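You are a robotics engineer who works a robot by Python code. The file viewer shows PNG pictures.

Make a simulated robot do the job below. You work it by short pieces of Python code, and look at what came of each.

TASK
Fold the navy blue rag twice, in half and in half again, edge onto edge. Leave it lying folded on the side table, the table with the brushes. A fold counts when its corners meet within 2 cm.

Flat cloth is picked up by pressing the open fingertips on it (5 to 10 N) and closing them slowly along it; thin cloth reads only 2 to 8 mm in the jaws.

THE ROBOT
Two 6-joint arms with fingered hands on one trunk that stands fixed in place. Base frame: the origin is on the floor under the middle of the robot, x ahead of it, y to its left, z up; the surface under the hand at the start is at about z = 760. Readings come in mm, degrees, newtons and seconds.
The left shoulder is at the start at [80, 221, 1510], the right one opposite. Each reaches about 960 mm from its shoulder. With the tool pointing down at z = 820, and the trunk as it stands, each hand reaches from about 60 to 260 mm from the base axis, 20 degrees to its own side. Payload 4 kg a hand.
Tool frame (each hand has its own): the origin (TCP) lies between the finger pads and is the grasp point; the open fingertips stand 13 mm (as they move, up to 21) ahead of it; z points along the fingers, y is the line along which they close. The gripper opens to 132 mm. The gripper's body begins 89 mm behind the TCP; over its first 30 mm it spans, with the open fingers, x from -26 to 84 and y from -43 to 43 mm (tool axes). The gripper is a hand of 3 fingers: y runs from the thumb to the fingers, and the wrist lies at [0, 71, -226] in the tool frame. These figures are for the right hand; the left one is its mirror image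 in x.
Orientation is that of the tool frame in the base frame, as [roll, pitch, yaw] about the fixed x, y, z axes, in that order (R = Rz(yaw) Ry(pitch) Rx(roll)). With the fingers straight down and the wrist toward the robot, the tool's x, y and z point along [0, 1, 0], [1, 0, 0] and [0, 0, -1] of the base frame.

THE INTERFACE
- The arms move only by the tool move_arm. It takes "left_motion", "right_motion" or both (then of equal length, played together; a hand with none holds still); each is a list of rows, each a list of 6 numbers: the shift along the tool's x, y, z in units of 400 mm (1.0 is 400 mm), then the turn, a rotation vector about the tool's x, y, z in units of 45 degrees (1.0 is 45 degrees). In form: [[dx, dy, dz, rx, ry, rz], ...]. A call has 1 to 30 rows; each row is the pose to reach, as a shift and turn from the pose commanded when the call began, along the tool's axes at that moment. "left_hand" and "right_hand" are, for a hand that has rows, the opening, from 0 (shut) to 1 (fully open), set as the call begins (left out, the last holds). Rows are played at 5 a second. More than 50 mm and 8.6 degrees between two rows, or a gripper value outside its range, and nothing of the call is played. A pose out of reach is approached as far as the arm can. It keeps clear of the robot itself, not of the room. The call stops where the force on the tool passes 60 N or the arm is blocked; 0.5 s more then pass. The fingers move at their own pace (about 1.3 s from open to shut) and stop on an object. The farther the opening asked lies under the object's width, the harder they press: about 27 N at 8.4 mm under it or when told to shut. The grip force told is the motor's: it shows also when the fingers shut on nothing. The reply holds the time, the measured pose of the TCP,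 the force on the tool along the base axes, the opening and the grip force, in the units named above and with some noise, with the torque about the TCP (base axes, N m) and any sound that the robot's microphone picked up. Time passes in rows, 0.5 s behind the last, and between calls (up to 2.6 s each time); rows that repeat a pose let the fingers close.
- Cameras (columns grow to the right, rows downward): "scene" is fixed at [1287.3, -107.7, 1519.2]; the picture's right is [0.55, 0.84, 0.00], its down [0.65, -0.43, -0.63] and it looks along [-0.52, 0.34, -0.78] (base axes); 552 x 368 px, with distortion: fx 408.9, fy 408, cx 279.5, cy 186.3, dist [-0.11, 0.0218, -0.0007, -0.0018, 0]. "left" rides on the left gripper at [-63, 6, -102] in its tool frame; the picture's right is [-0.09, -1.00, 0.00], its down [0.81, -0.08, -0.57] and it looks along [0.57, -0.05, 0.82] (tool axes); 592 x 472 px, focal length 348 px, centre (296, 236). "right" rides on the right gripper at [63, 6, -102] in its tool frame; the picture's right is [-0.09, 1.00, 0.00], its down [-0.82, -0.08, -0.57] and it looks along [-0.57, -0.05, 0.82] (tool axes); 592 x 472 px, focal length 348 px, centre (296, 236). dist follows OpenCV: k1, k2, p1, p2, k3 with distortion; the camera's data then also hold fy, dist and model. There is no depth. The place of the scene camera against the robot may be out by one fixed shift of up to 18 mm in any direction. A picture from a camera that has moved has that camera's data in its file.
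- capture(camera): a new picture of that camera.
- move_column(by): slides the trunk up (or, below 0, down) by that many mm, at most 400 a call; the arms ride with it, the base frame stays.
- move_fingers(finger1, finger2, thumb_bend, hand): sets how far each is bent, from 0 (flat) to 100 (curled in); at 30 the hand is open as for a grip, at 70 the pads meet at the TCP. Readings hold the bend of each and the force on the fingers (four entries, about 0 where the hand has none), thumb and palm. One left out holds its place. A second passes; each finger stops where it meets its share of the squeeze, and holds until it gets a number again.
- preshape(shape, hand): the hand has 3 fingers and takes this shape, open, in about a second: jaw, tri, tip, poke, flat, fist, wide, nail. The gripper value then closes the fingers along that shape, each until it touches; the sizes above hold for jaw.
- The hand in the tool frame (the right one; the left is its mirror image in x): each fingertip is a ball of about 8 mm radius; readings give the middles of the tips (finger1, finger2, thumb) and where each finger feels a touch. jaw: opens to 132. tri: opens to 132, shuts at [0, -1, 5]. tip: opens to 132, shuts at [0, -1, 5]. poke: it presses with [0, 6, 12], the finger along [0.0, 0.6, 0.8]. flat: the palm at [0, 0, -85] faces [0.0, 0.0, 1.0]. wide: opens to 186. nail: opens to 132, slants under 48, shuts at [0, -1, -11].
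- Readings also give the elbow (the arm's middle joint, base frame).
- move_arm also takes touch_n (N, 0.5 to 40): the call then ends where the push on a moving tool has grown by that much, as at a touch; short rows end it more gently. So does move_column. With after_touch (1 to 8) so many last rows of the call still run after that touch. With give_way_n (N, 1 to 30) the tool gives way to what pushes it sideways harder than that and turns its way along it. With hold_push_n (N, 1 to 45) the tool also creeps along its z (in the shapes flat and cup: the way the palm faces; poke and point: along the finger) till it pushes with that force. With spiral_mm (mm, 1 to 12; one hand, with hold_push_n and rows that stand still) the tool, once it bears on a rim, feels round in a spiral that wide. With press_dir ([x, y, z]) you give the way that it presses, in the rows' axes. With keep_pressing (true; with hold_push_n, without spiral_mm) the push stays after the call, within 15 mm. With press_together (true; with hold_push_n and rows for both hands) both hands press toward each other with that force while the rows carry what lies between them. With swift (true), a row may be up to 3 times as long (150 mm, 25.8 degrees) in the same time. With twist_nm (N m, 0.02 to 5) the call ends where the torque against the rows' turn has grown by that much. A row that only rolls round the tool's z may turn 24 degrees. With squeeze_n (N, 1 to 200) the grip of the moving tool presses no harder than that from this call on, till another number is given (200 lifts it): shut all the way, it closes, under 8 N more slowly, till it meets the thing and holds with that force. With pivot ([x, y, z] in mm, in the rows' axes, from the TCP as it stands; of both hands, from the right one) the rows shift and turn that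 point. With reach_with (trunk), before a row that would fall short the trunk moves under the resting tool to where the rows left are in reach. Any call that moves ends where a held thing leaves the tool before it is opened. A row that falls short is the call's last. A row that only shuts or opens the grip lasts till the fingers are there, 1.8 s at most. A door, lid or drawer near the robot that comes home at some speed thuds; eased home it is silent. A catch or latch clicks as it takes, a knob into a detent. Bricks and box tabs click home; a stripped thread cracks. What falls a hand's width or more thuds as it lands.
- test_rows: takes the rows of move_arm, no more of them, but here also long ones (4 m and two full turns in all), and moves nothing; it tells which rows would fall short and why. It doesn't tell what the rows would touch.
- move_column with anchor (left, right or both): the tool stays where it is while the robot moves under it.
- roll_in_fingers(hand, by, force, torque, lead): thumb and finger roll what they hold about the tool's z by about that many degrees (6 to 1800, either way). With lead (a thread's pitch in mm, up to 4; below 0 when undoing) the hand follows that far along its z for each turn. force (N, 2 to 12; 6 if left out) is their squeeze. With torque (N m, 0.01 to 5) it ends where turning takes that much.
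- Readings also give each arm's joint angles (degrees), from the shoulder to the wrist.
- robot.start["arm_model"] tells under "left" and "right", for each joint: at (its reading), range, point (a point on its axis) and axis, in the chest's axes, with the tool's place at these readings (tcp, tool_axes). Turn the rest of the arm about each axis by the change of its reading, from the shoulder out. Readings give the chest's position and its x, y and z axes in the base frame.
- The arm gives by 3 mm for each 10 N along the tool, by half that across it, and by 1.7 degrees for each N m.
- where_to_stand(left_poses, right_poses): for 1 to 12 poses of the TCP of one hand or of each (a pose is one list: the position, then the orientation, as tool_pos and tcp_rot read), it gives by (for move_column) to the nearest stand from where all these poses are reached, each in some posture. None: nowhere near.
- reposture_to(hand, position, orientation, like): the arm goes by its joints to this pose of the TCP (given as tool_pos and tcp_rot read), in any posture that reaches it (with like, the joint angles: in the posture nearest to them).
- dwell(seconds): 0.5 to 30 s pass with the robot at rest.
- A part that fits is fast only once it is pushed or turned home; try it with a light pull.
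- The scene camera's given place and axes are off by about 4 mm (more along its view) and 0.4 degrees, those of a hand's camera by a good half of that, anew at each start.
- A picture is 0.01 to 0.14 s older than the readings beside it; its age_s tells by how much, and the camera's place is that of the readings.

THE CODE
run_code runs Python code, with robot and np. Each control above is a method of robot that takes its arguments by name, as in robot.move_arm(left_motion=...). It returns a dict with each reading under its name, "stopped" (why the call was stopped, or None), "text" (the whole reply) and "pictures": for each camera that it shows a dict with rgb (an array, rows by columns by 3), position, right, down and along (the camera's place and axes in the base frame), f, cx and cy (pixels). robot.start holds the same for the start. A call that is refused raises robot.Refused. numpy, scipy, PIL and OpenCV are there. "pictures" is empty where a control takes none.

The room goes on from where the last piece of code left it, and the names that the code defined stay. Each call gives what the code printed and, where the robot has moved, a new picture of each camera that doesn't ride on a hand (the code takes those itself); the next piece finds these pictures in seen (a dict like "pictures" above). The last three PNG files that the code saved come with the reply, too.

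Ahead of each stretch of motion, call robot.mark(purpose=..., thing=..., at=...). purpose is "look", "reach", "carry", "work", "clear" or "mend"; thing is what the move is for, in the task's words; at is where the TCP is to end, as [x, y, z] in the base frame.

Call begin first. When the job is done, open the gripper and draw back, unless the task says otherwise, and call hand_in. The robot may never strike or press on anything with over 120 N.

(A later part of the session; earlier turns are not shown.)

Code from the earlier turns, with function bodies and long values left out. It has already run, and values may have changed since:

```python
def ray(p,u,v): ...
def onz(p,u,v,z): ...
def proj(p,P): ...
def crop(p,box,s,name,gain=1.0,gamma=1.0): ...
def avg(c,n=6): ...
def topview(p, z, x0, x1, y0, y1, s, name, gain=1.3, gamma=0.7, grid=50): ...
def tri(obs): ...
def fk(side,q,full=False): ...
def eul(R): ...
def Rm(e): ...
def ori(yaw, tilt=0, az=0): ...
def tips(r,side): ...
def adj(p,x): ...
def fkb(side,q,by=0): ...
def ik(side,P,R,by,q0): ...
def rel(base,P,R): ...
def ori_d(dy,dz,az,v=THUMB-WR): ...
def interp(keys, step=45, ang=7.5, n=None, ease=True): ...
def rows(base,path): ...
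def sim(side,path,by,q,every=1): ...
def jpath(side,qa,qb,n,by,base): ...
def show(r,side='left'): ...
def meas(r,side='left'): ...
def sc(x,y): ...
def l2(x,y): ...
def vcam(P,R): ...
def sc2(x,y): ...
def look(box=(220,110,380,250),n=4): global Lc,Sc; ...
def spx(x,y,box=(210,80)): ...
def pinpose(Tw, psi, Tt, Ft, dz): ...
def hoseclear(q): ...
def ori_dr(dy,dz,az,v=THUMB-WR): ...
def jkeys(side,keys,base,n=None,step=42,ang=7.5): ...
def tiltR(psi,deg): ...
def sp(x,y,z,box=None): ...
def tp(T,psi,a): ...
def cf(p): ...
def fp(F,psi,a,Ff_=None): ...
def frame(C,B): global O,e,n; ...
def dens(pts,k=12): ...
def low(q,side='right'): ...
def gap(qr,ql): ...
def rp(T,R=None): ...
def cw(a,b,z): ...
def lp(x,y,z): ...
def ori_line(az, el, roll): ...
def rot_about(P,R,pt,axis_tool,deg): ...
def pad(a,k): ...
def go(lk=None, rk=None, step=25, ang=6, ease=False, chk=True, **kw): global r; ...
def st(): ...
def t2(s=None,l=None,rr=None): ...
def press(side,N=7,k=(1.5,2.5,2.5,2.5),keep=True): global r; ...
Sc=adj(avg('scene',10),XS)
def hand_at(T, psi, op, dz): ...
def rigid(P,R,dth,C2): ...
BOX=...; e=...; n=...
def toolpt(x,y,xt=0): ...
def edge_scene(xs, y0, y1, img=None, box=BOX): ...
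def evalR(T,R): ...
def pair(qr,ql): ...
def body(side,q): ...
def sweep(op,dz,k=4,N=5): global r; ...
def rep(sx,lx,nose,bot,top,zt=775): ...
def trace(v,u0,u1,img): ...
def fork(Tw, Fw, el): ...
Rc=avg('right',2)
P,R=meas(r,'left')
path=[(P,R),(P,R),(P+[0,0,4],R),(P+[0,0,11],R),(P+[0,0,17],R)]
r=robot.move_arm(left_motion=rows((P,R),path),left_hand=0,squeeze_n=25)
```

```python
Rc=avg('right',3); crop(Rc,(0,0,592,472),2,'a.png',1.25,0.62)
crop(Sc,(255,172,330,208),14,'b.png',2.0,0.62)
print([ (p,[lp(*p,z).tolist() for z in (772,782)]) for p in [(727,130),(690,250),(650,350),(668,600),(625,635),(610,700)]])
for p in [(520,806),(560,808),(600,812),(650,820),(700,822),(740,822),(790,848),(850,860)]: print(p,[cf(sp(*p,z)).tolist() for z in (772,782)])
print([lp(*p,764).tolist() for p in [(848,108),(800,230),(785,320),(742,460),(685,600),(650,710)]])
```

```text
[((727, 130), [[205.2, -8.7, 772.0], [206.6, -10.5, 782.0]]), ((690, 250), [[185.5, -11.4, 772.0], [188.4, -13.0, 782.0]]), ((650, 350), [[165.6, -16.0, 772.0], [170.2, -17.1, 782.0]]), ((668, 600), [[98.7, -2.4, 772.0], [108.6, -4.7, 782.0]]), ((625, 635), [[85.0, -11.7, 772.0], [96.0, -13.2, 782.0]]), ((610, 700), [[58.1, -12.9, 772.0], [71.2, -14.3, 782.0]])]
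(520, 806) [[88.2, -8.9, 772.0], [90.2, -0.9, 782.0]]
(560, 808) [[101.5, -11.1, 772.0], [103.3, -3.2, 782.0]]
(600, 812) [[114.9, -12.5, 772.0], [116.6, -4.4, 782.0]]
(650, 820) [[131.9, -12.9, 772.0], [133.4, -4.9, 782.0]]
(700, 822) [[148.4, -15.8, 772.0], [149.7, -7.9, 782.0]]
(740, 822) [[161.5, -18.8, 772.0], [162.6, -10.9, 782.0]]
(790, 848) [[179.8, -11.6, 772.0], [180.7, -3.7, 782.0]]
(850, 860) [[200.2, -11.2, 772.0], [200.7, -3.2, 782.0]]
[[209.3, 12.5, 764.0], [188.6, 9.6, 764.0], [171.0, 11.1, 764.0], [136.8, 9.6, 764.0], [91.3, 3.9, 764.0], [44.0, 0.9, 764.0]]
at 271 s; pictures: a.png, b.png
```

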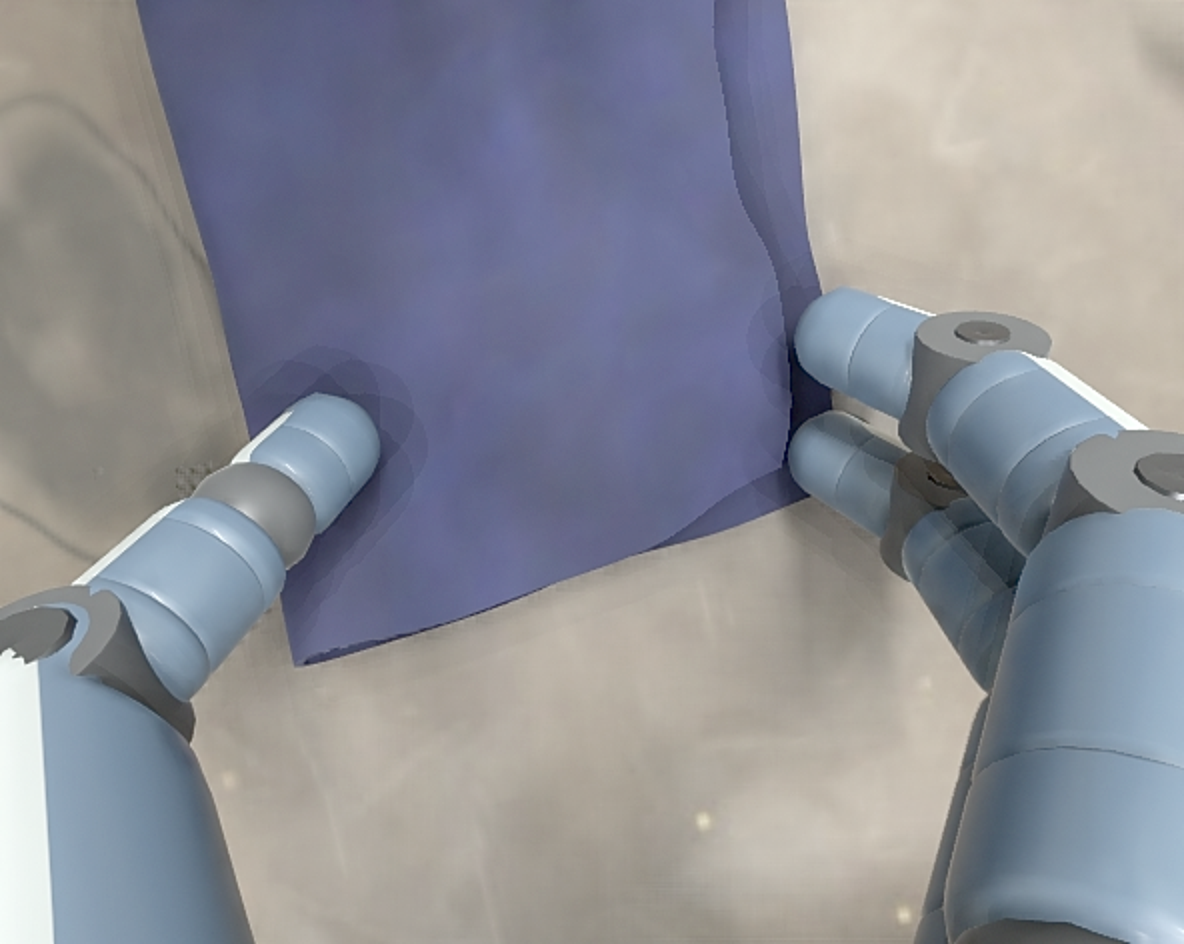

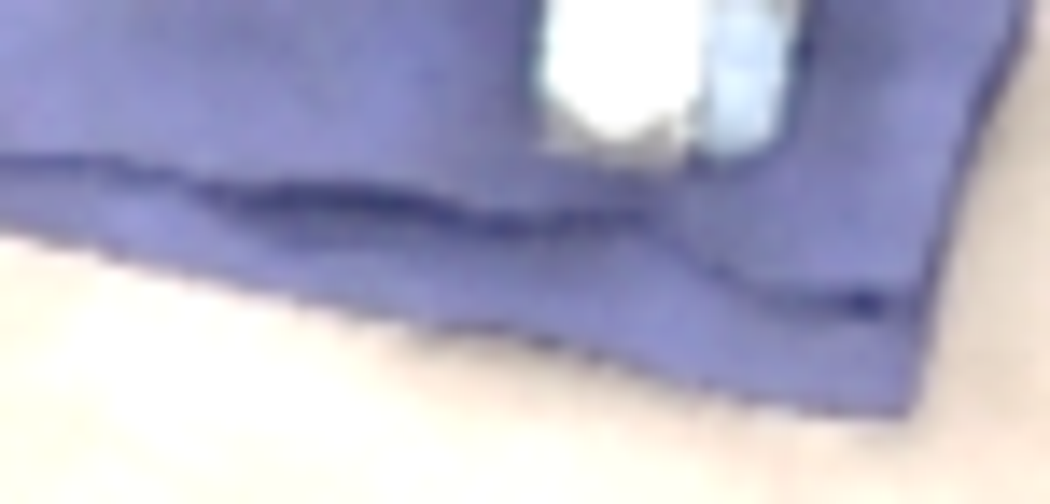

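```python
LH=32; PSI=136
lk=[hand_at(cw(140,5,797),PSI,45,5),hand_at(cw(116,12,786),PSI,45,12),hand_at(cw(112,8,774.5),PSI,45,16)]
robot.mark(purpose="mend",thing="navy blue rag",at=[float(v) for v in lk[-1][0]])
go(lk=lk,step=10,ease=True,left_hand=46/132)
look(BOX)
```

```text
rows 9 err 0.0 gap 46.0 hose 82.0 low 823.0
t 273.9 None L [[121.5, -50.3, 789.5], [97.2, -47.6, 789.6], [112.1, 12.0, 773.0]] [0.6, -0.1, 0.8] R thumb [24.8, -93.2, 772.3] [0.4, 1.5, 7.7]
at 274 s; pictures: scene, b.png, c.png
```

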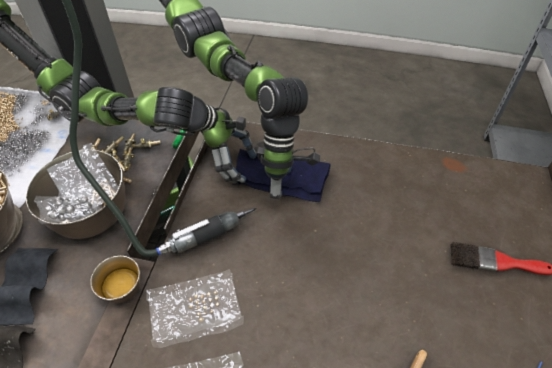

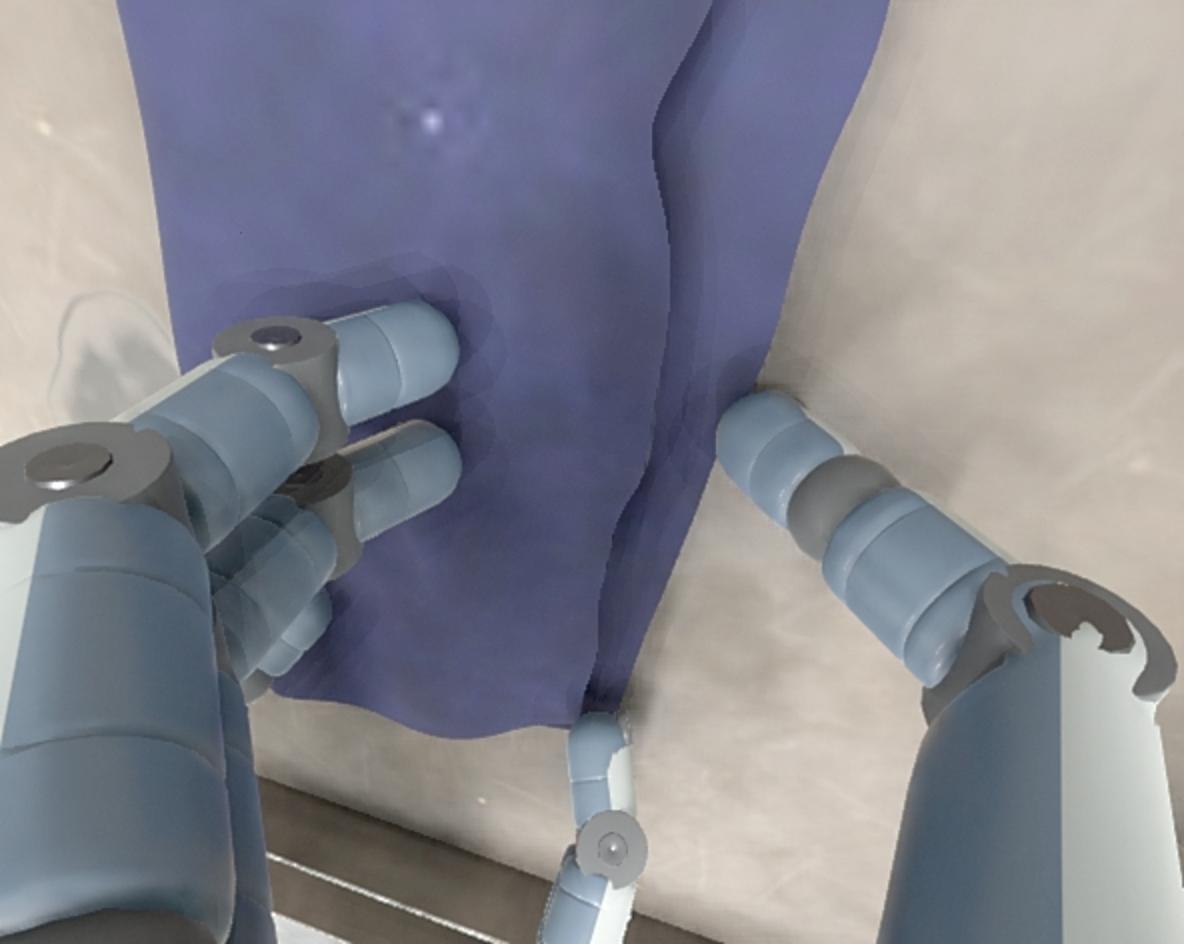

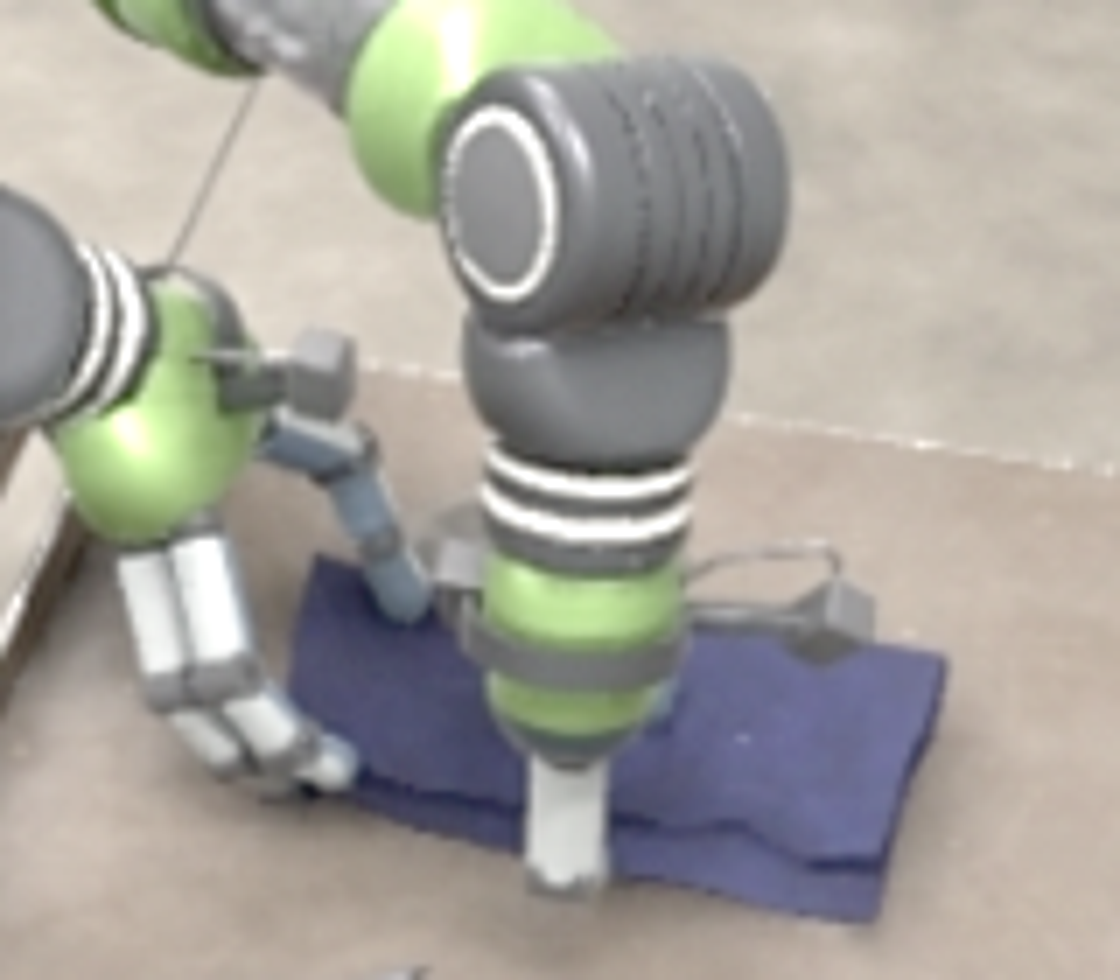

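```python
print([lp(655,420,z).tolist() for z in (772,780)],[lp(670,270,z).tolist() for z in (772,780)])
P,R=meas(r,'left'); T0=tips(r,'left')[2]
def thumb_to(a,b,z): return (P+cw(a,b,z)-T0,R)
lk=[thumb_to(110,0,774),thumb_to(116,-8,774),thumb_to(138,-17,774.3)]
robot.mark(purpose="mend",thing="navy blue rag",at=[float(v) for v in lk[-1][0]])
go(lk=lk,step=5)
look(BOX)
```

```text
[[110.2, -9.0, 772.0], [114.9, -8.3, 780.0]] [[138.7, -11.8, 772.0], [141.4, -10.8, 780.0]]
rows 10 err 0.0 gap 41.0 hose 82.0 low 823.0
t 276.5 None L [[149.2, -81.3, 793.2], [124.9, -78.6, 793.3], [139.7, -18.9, 776.7]] [0.9, 0.4, 1.0] R thumb [24.5, -93.2, 772.7] [-0.3, -0.3, 8.4]
at 277 s; pictures: scene, b.png, c.png
```

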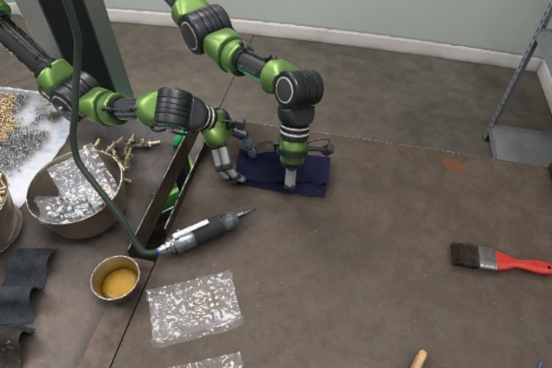

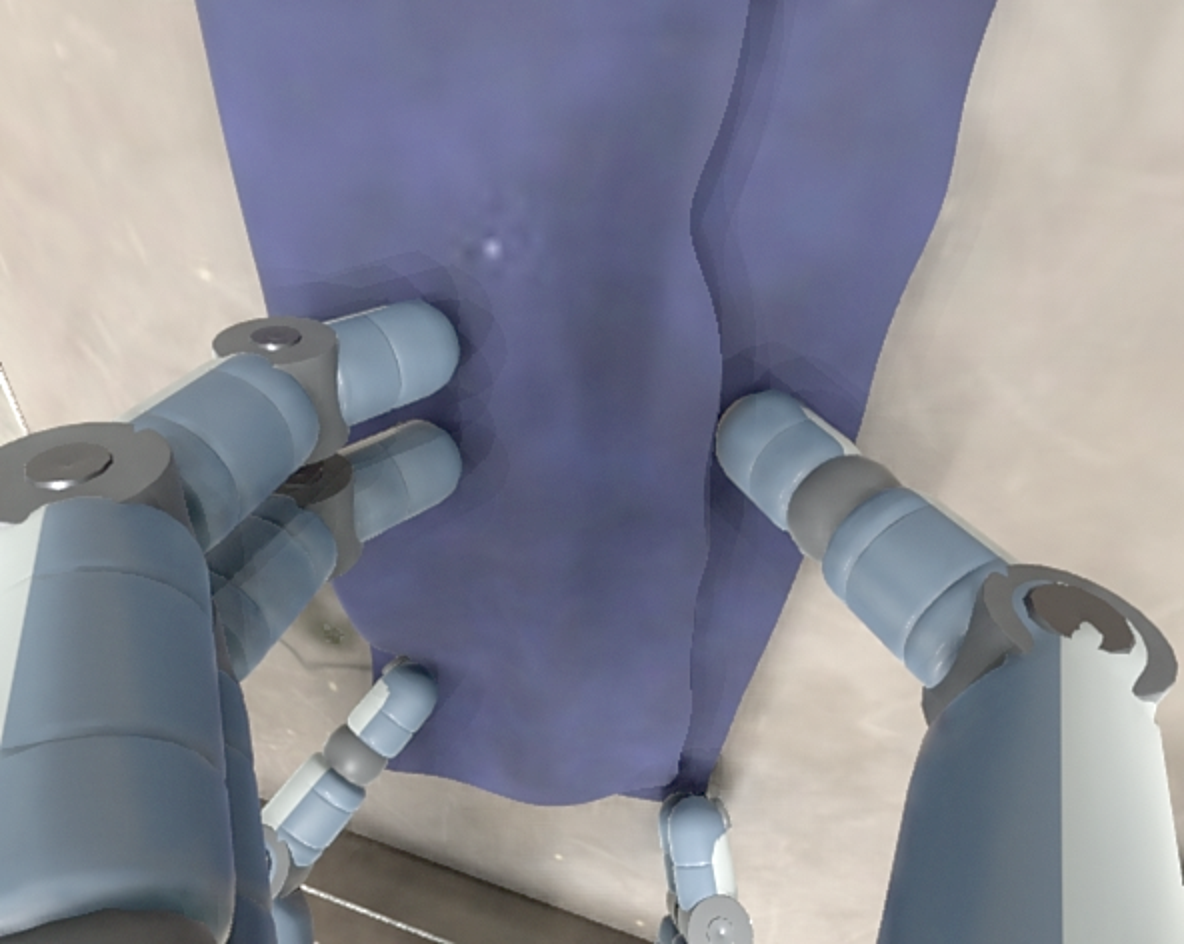

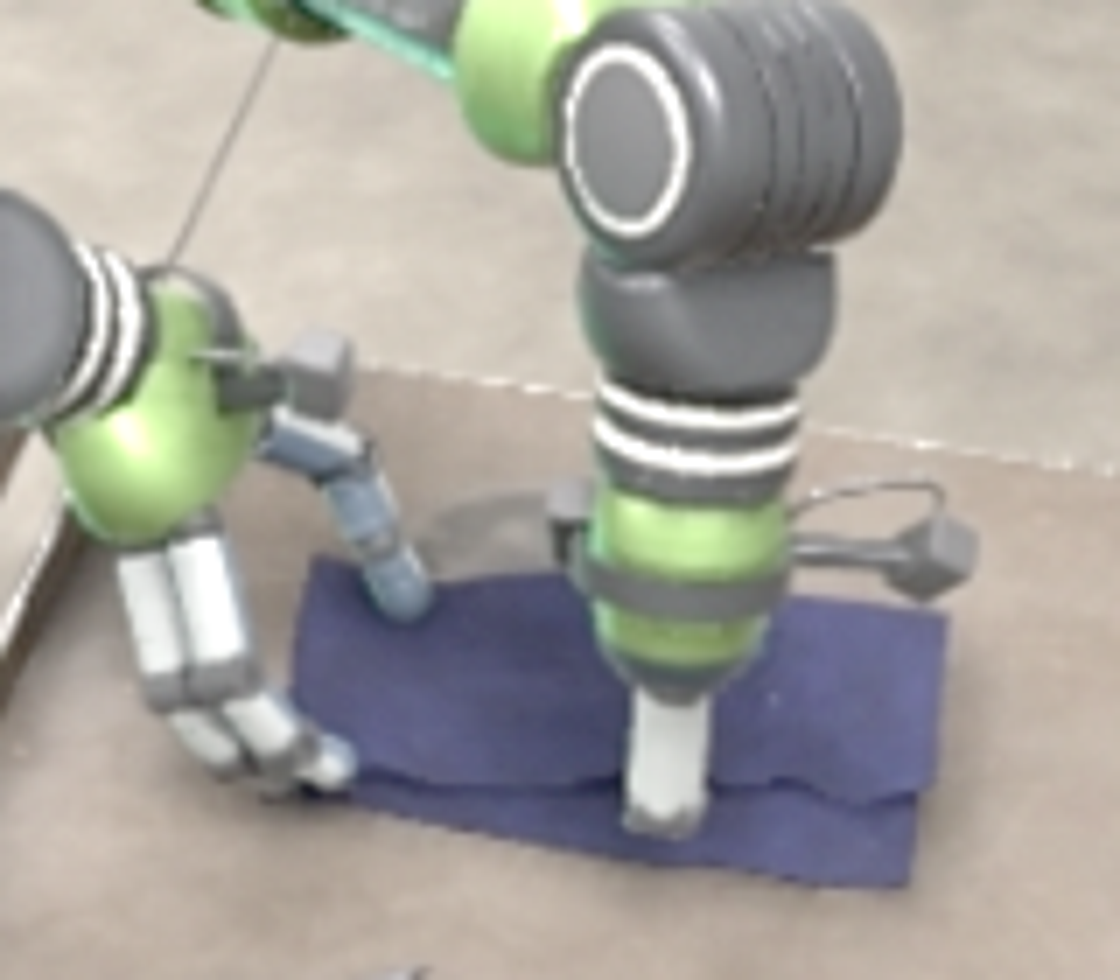

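```python
P,R=meas(r,'left'); T0=tips(r,'left')[2]
lk=[thumb_to(134,-7,776.5),thumb_to(116,-1,775.5)]
robot.mark(purpose="mend",thing="navy blue rag",at=[float(v) for v in lk[-1][0]])
go(lk=lk,step=7)
look(BOX); crop(Sc,(255,172,330,208),14,'a.png',2.0,0.62)
```

```text
rows 5 err 0.0 gap 46.0 hose 81.0 low 823.0
t 278.1 None L [[124.4, -63.0, 791.7], [100.1, -60.2, 791.7], [114.9, -0.6, 775.2]] [1.0, -0.3, -0.2] R thumb [24.3, -93.3, 772.9] [-0.7, 0.8, 8.5]
at 278 s; pictures: scene, b.png, c.png, a.png
```

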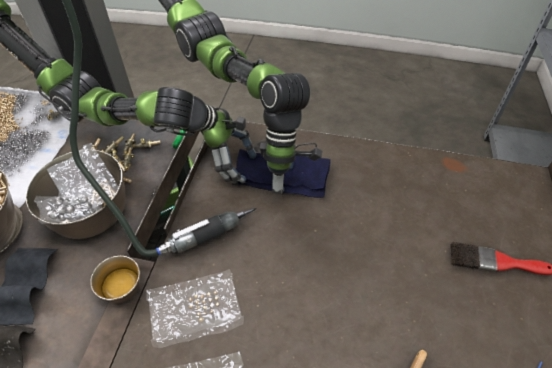

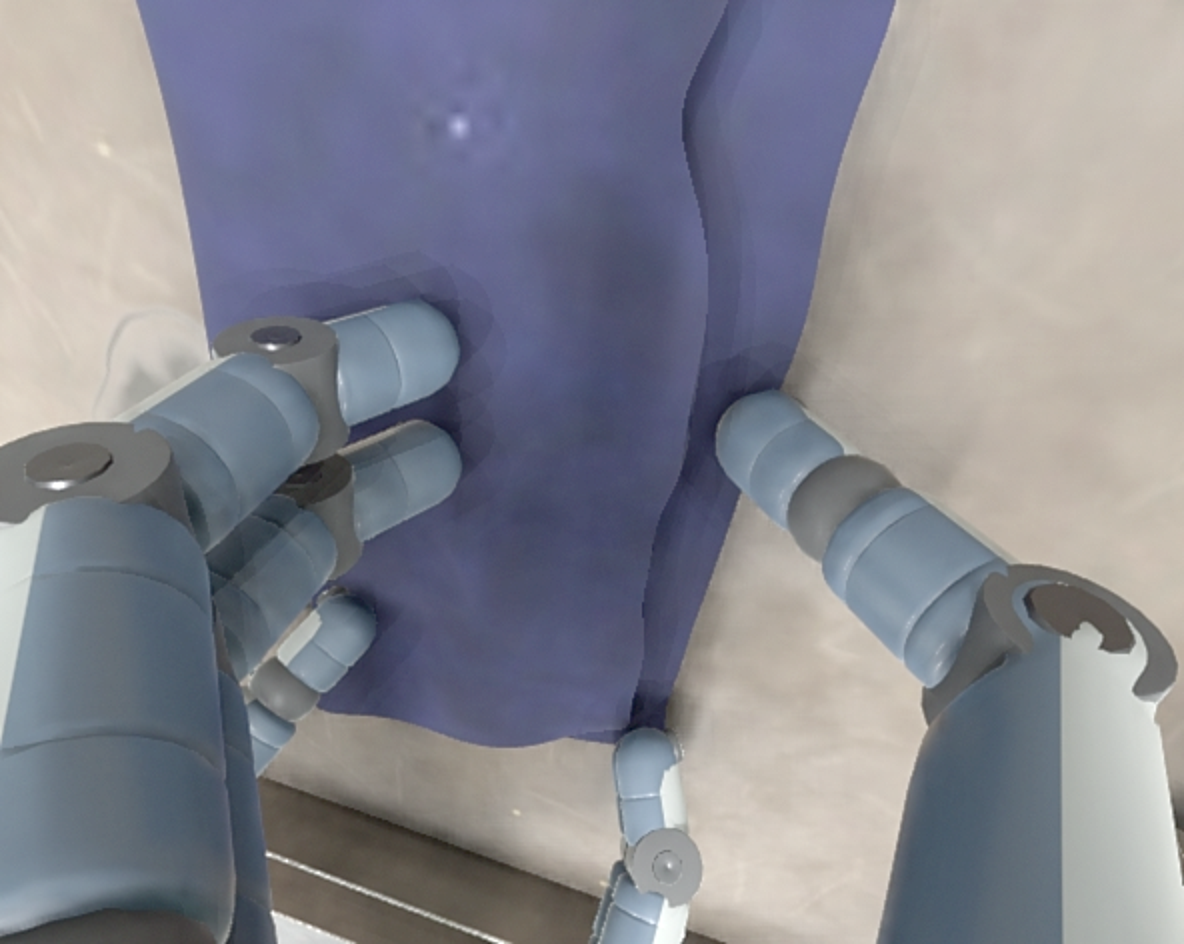

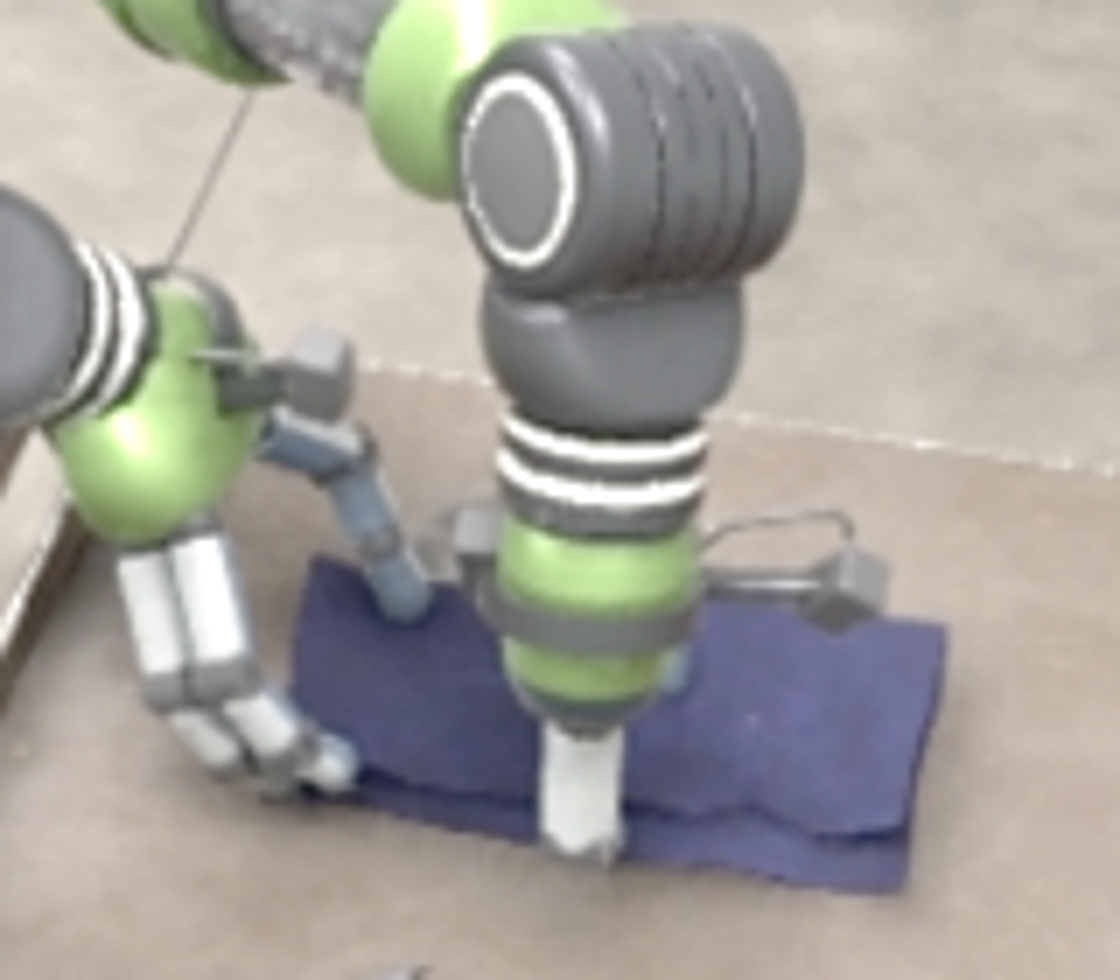

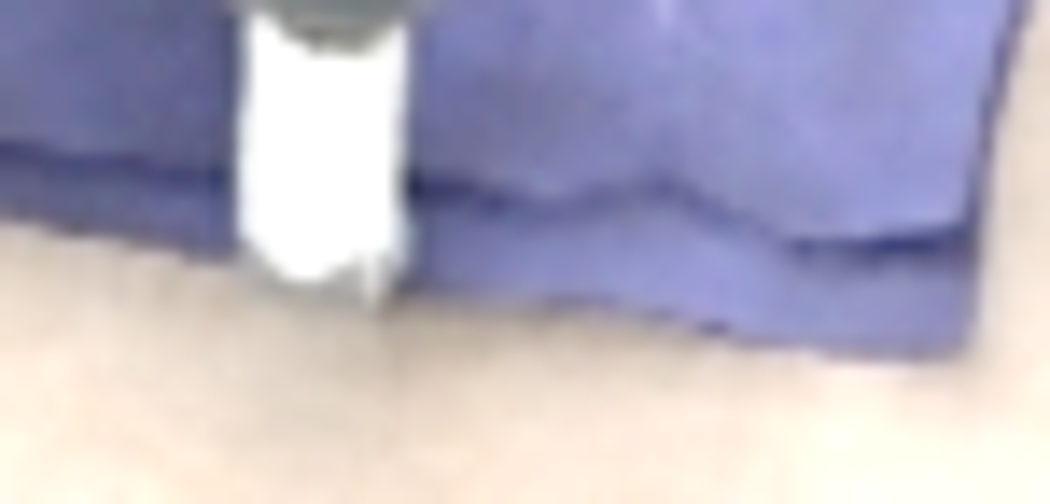

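```python
print([lp(*p,772).tolist() for p in [(725,0),(685,120),(708,280)]],[lp(*p,764).tolist() for p in [(897,0),(835,180),(800,340)]],[lp(*p,776).tolist() for p in [(140,0),(185,180)]])
PSI=136
lk=[hand_at(cw(128,0,790),PSI,48,8),hand_at(cw(154,-6,788),PSI,48,3),hand_at(cw(157,-9,777),PSI,48,-1.2)]
robot.mark(purpose="mend",thing="navy blue rag",at=[float(v) for v in lk[-1][0]])
go(lk=lk,step=10,ease=True,left_hand=49/132)
look(BOX)
```

```text
[[177.7, -23.9, 772.0], [162.4, -26.3, 772.0], [139.6, -17.5, 772.0]] [[180.8, -1.4, 764.0], [156.9, -2.1, 764.0], [129.9, 0.6, 764.0]] [[165.3, -116.9, 776.0], [137.8, -115.2, 776.0]]
rows 9 err 0.0 gap 46.0 hose 82.0 low 823.0
t 280.7 None L [[167.0, -73.9, 775.6], [142.9, -72.8, 774.6], [157.6, -8.5, 776.9]] [0.1, -0.2, 0.3] R thumb [24.7, -93.6, 772.9] [0.4, -0.4, 8.1]
at 281 s; pictures: scene, b.png, c.png
```

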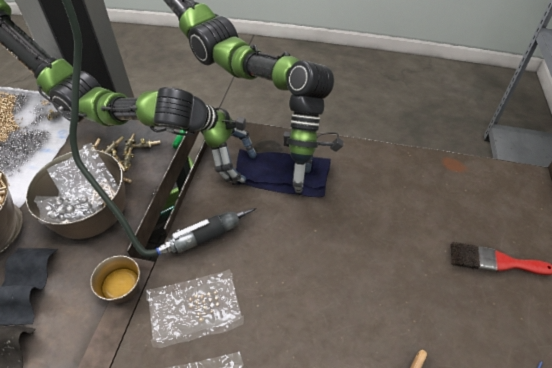

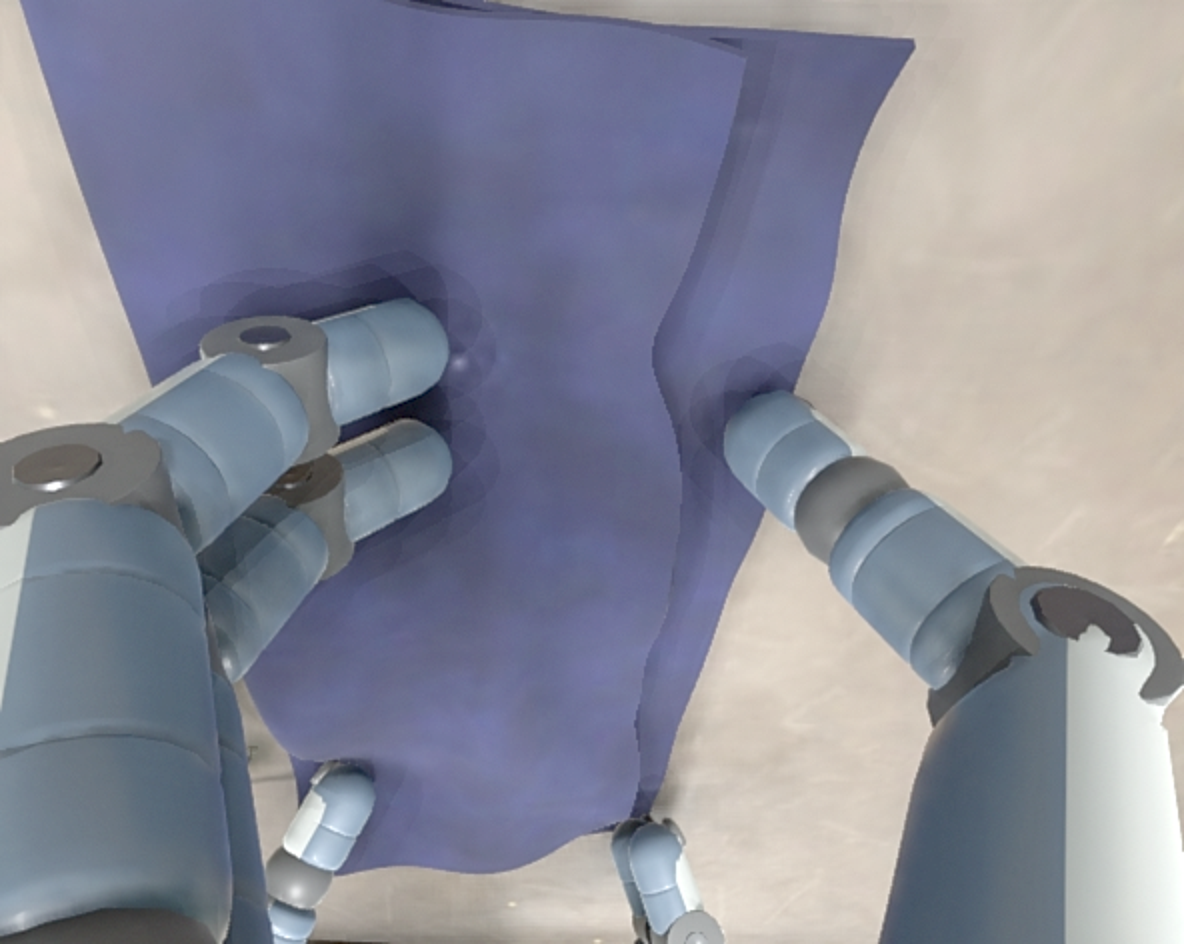

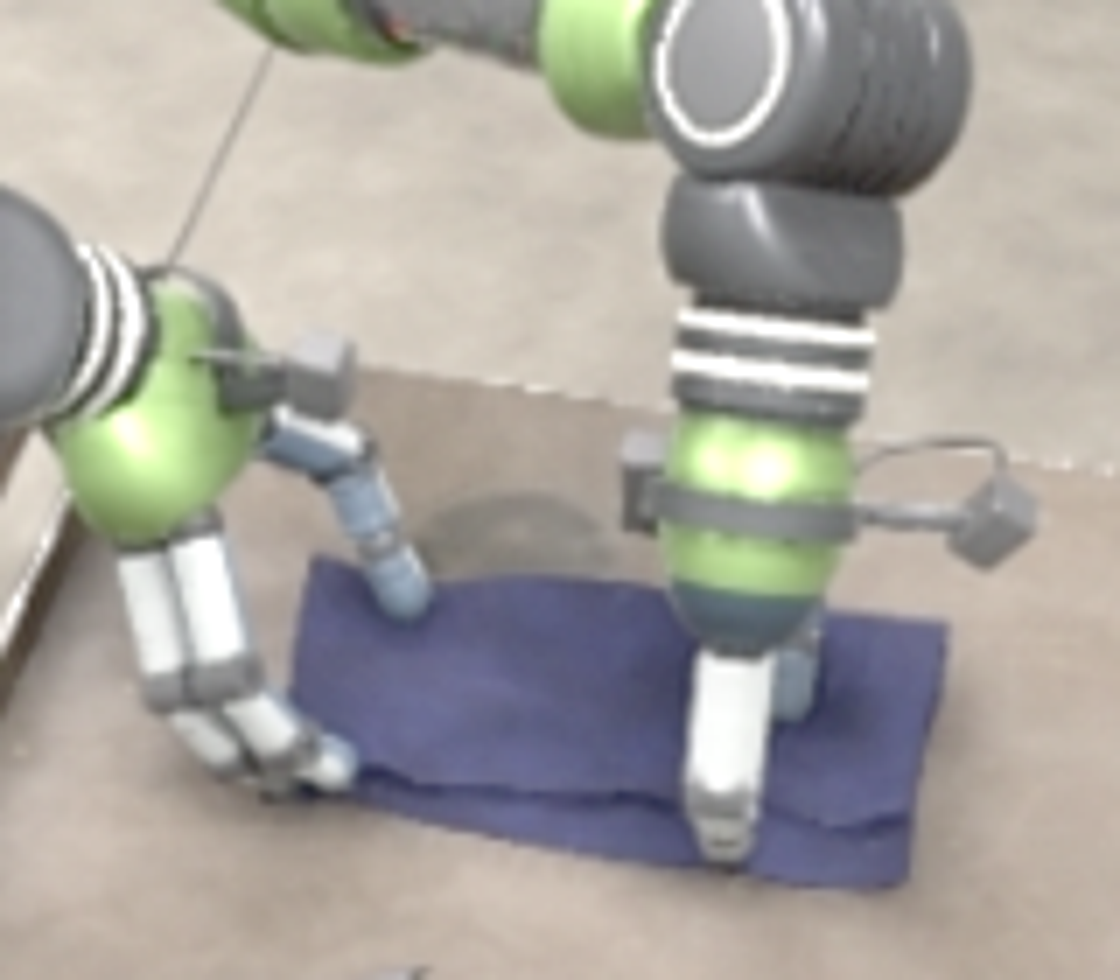

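```python
robot.mark(purpose="reach",thing="navy blue rag",at=[float(v) for v in meas(r,'left')[0]-16*n+[0,0,-2]])
press('left',N=3,k=(1.5,2,2),keep=False)
P,R=meas(r,'left')
path=[(P-s*n,R) for s in (5,9,13,16,17,17,17,17,17)]
r=robot.move_arm(left_motion=rows((P,R),path),left_hand=0,squeeze_n=7); st(); print(r['left_grip_width'],r['left_finger forces'])
look(BOX)
```

```text
t 282.0 None L [[167.8, -73.8, 772.5], [143.7, -72.7, 771.5], [158.3, -8.4, 773.5]] [-0.7, -1.0, 3.4] R thumb [24.4, -93.4, 772.8] [0.5, 0.5, 7.1]
t 284.3 None L [[167.0, -65.2, 774.1], [143.2, -64.6, 773.1], [155.8, -44.1, 774.2]] [-1.7, 0.4, 6.1] R thumb [24.2, -93.5, 772.9] [0.9, 0.8, 7.6]
0.3 [0.0, 0.1, 0.0, 0.0, 0.0, 0.0]
at 285 s; pictures: scene, b.png, c.png
```

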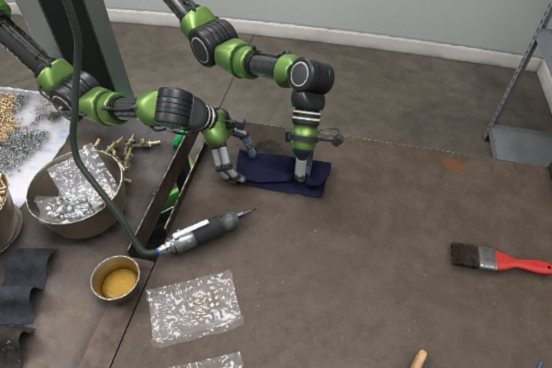

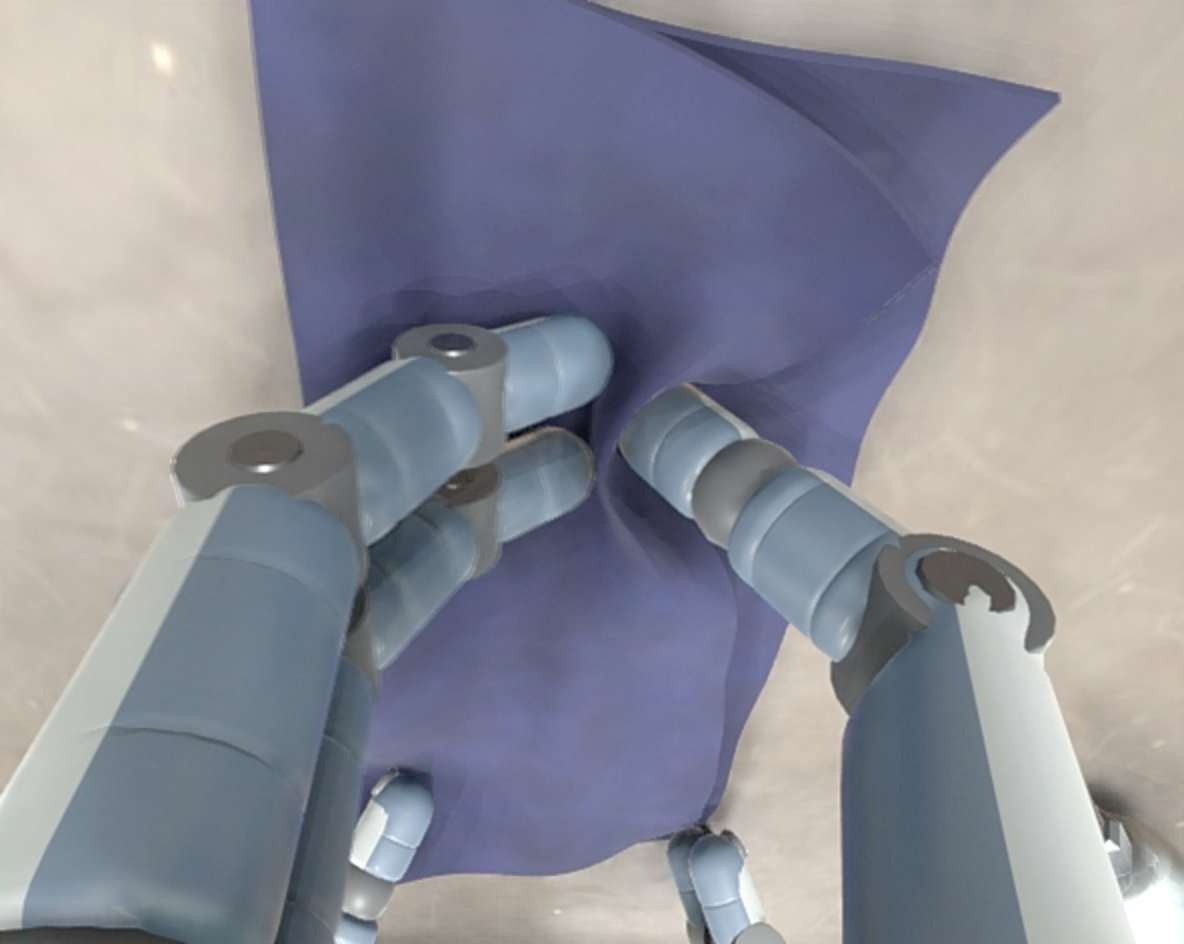

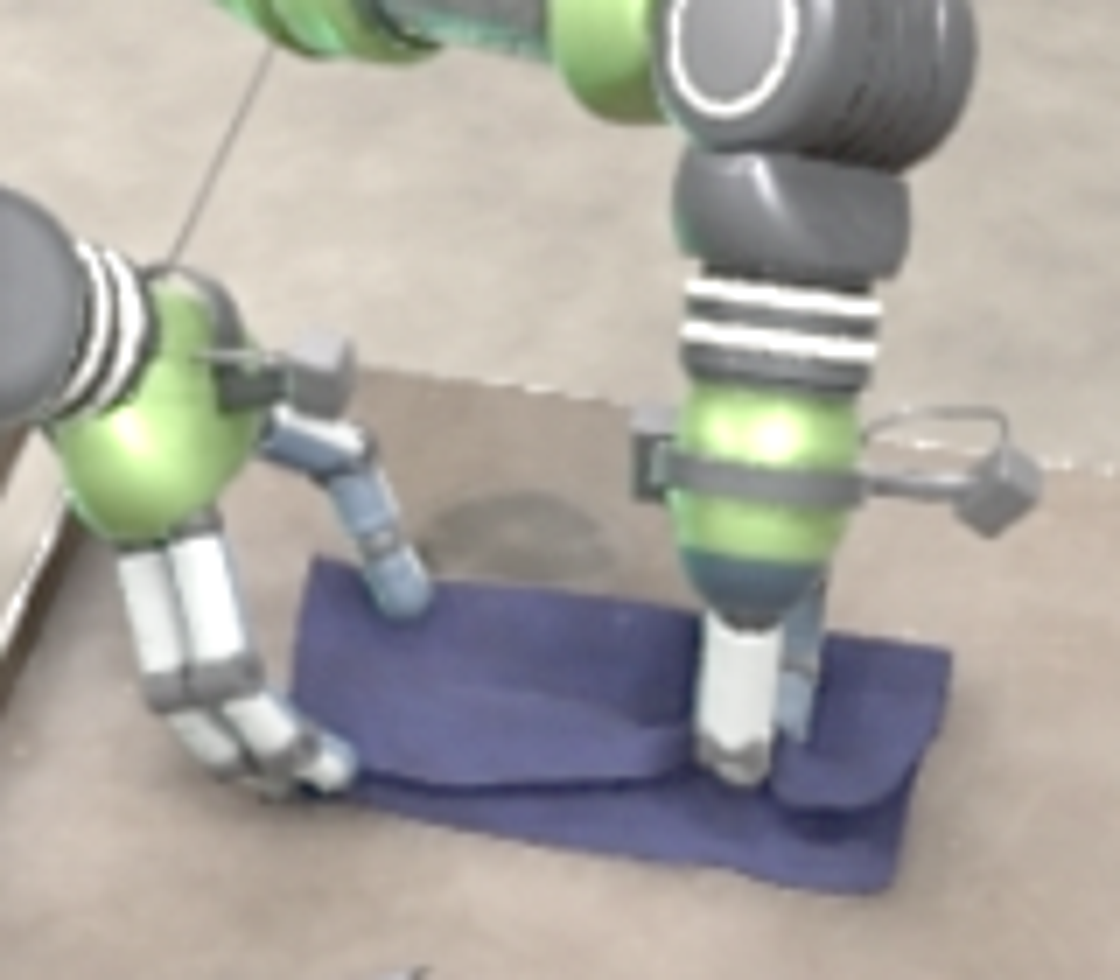

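```python
P,R=meas(r,'left'); LH=10
robot.mark(purpose="work",thing="navy blue rag",at=[float(v) for v in P+[0,0,18]])
path=[(P,R),(P+[0,0,4],R),(P+[0,0,11],R),(P+[0,0,18],R)]
r=robot.move_arm(left_motion=rows((P,R),path),left_hand=0,squeeze_n=14)
st(); print(r['left_grip_width'],r['left_finger forces'])
look(BOX)
```

```text
t 286.1 None L [[169.2, -64.1, 789.4], [145.6, -63.2, 789.8], [158.0, -46.6, 790.4]] [-1.0, -0.4, 0.3] R thumb [24.4, -93.4, 773.1] [-0.3, 0.1, 8.9]
0.3 [0.0, 0.1, 0.0, 0.0, 0.0, 0.0]
at 286 s; pictures: scene, b.png, c.png
```

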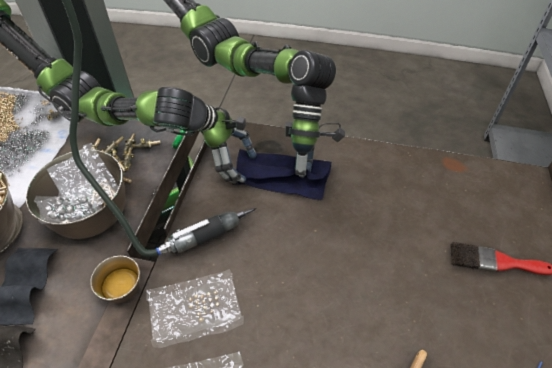

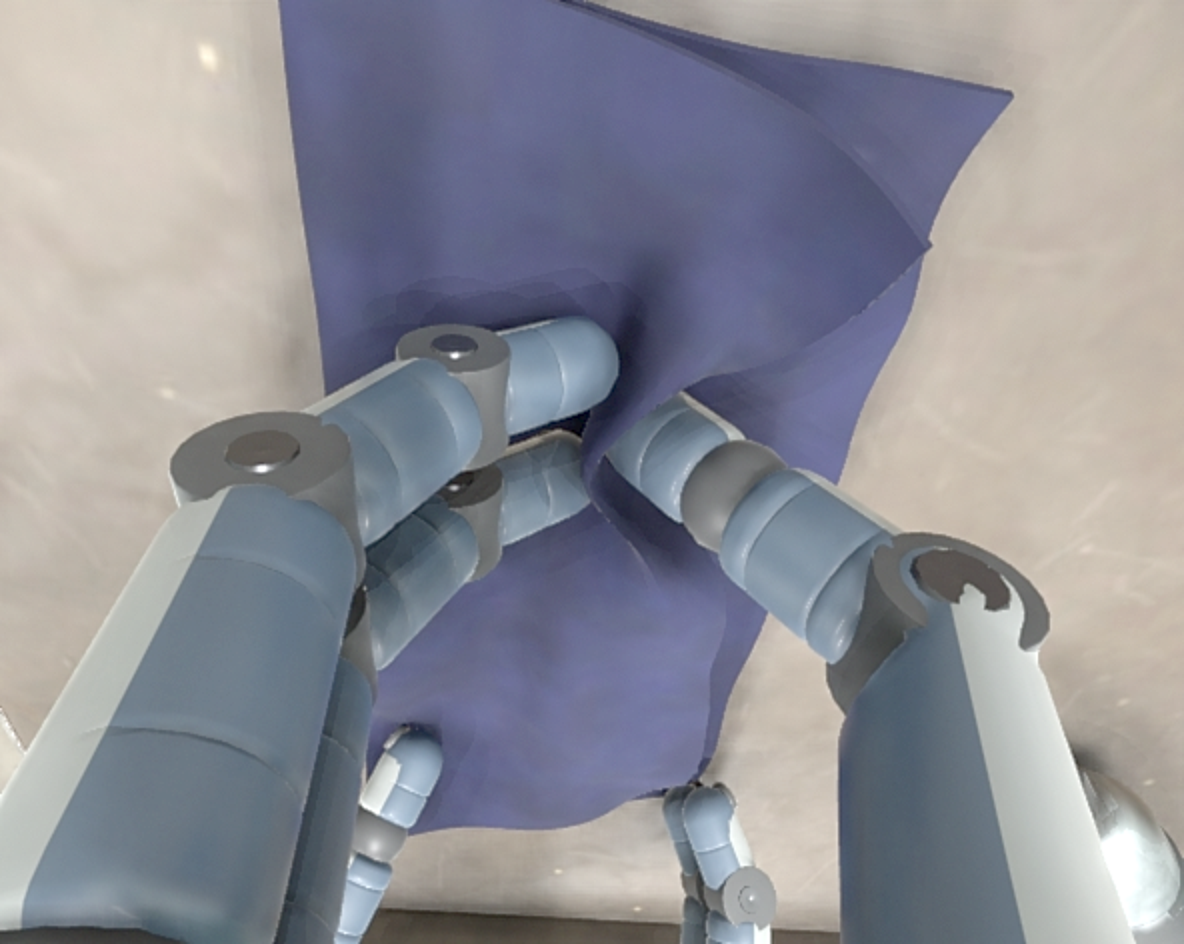

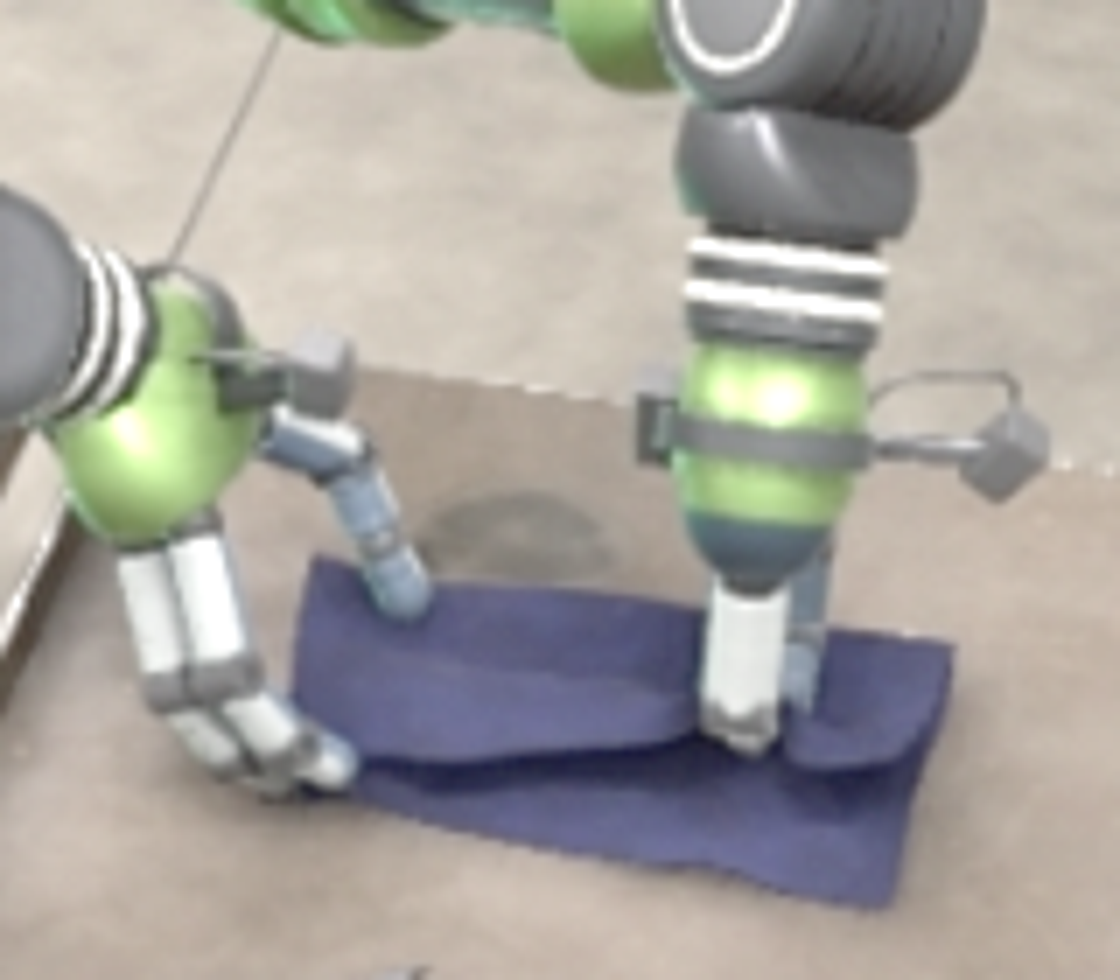

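```python
print('bot',[lp(*p,764).tolist() for p in [(1013,96),(935,225),(912,320),(860,420)]],'nose',[lp(*p,772).tolist() for p in [(280,0),(300,220),(325,390)]])
P,R=meas(r,'left')
lk=[(P+27*n+[0,0,0],R)]
robot.mark(purpose="work",thing="navy blue rag",at=[float(v) for v in lk[-1][0]])
go(lk=lk,step=6,ease=True)
look(BOX)
```

```text
bot [[213.1, 6.8, 764.0], [191.2, 2.5, 764.0], [172.9, 5.6, 764.0], [149.1, 3.4, 764.0]] nose [[211.0, -110.4, 772.0], [179.2, -110.9, 772.0], [146.0, -109.4, 772.0]]
rows 7 err 0.0 gap 75.0 hose 82.0 low 823.0
t 288.1 None L [[168.1, -36.5, 788.7], [144.5, -35.7, 789.3], [156.7, -20.3, 790.1]] [-2.1, -0.6, 0.4] R thumb [24.3, -92.8, 773.4] [2.1, 1.1, 6.4]
at 288 s; pictures: scene, b.png, c.png
```

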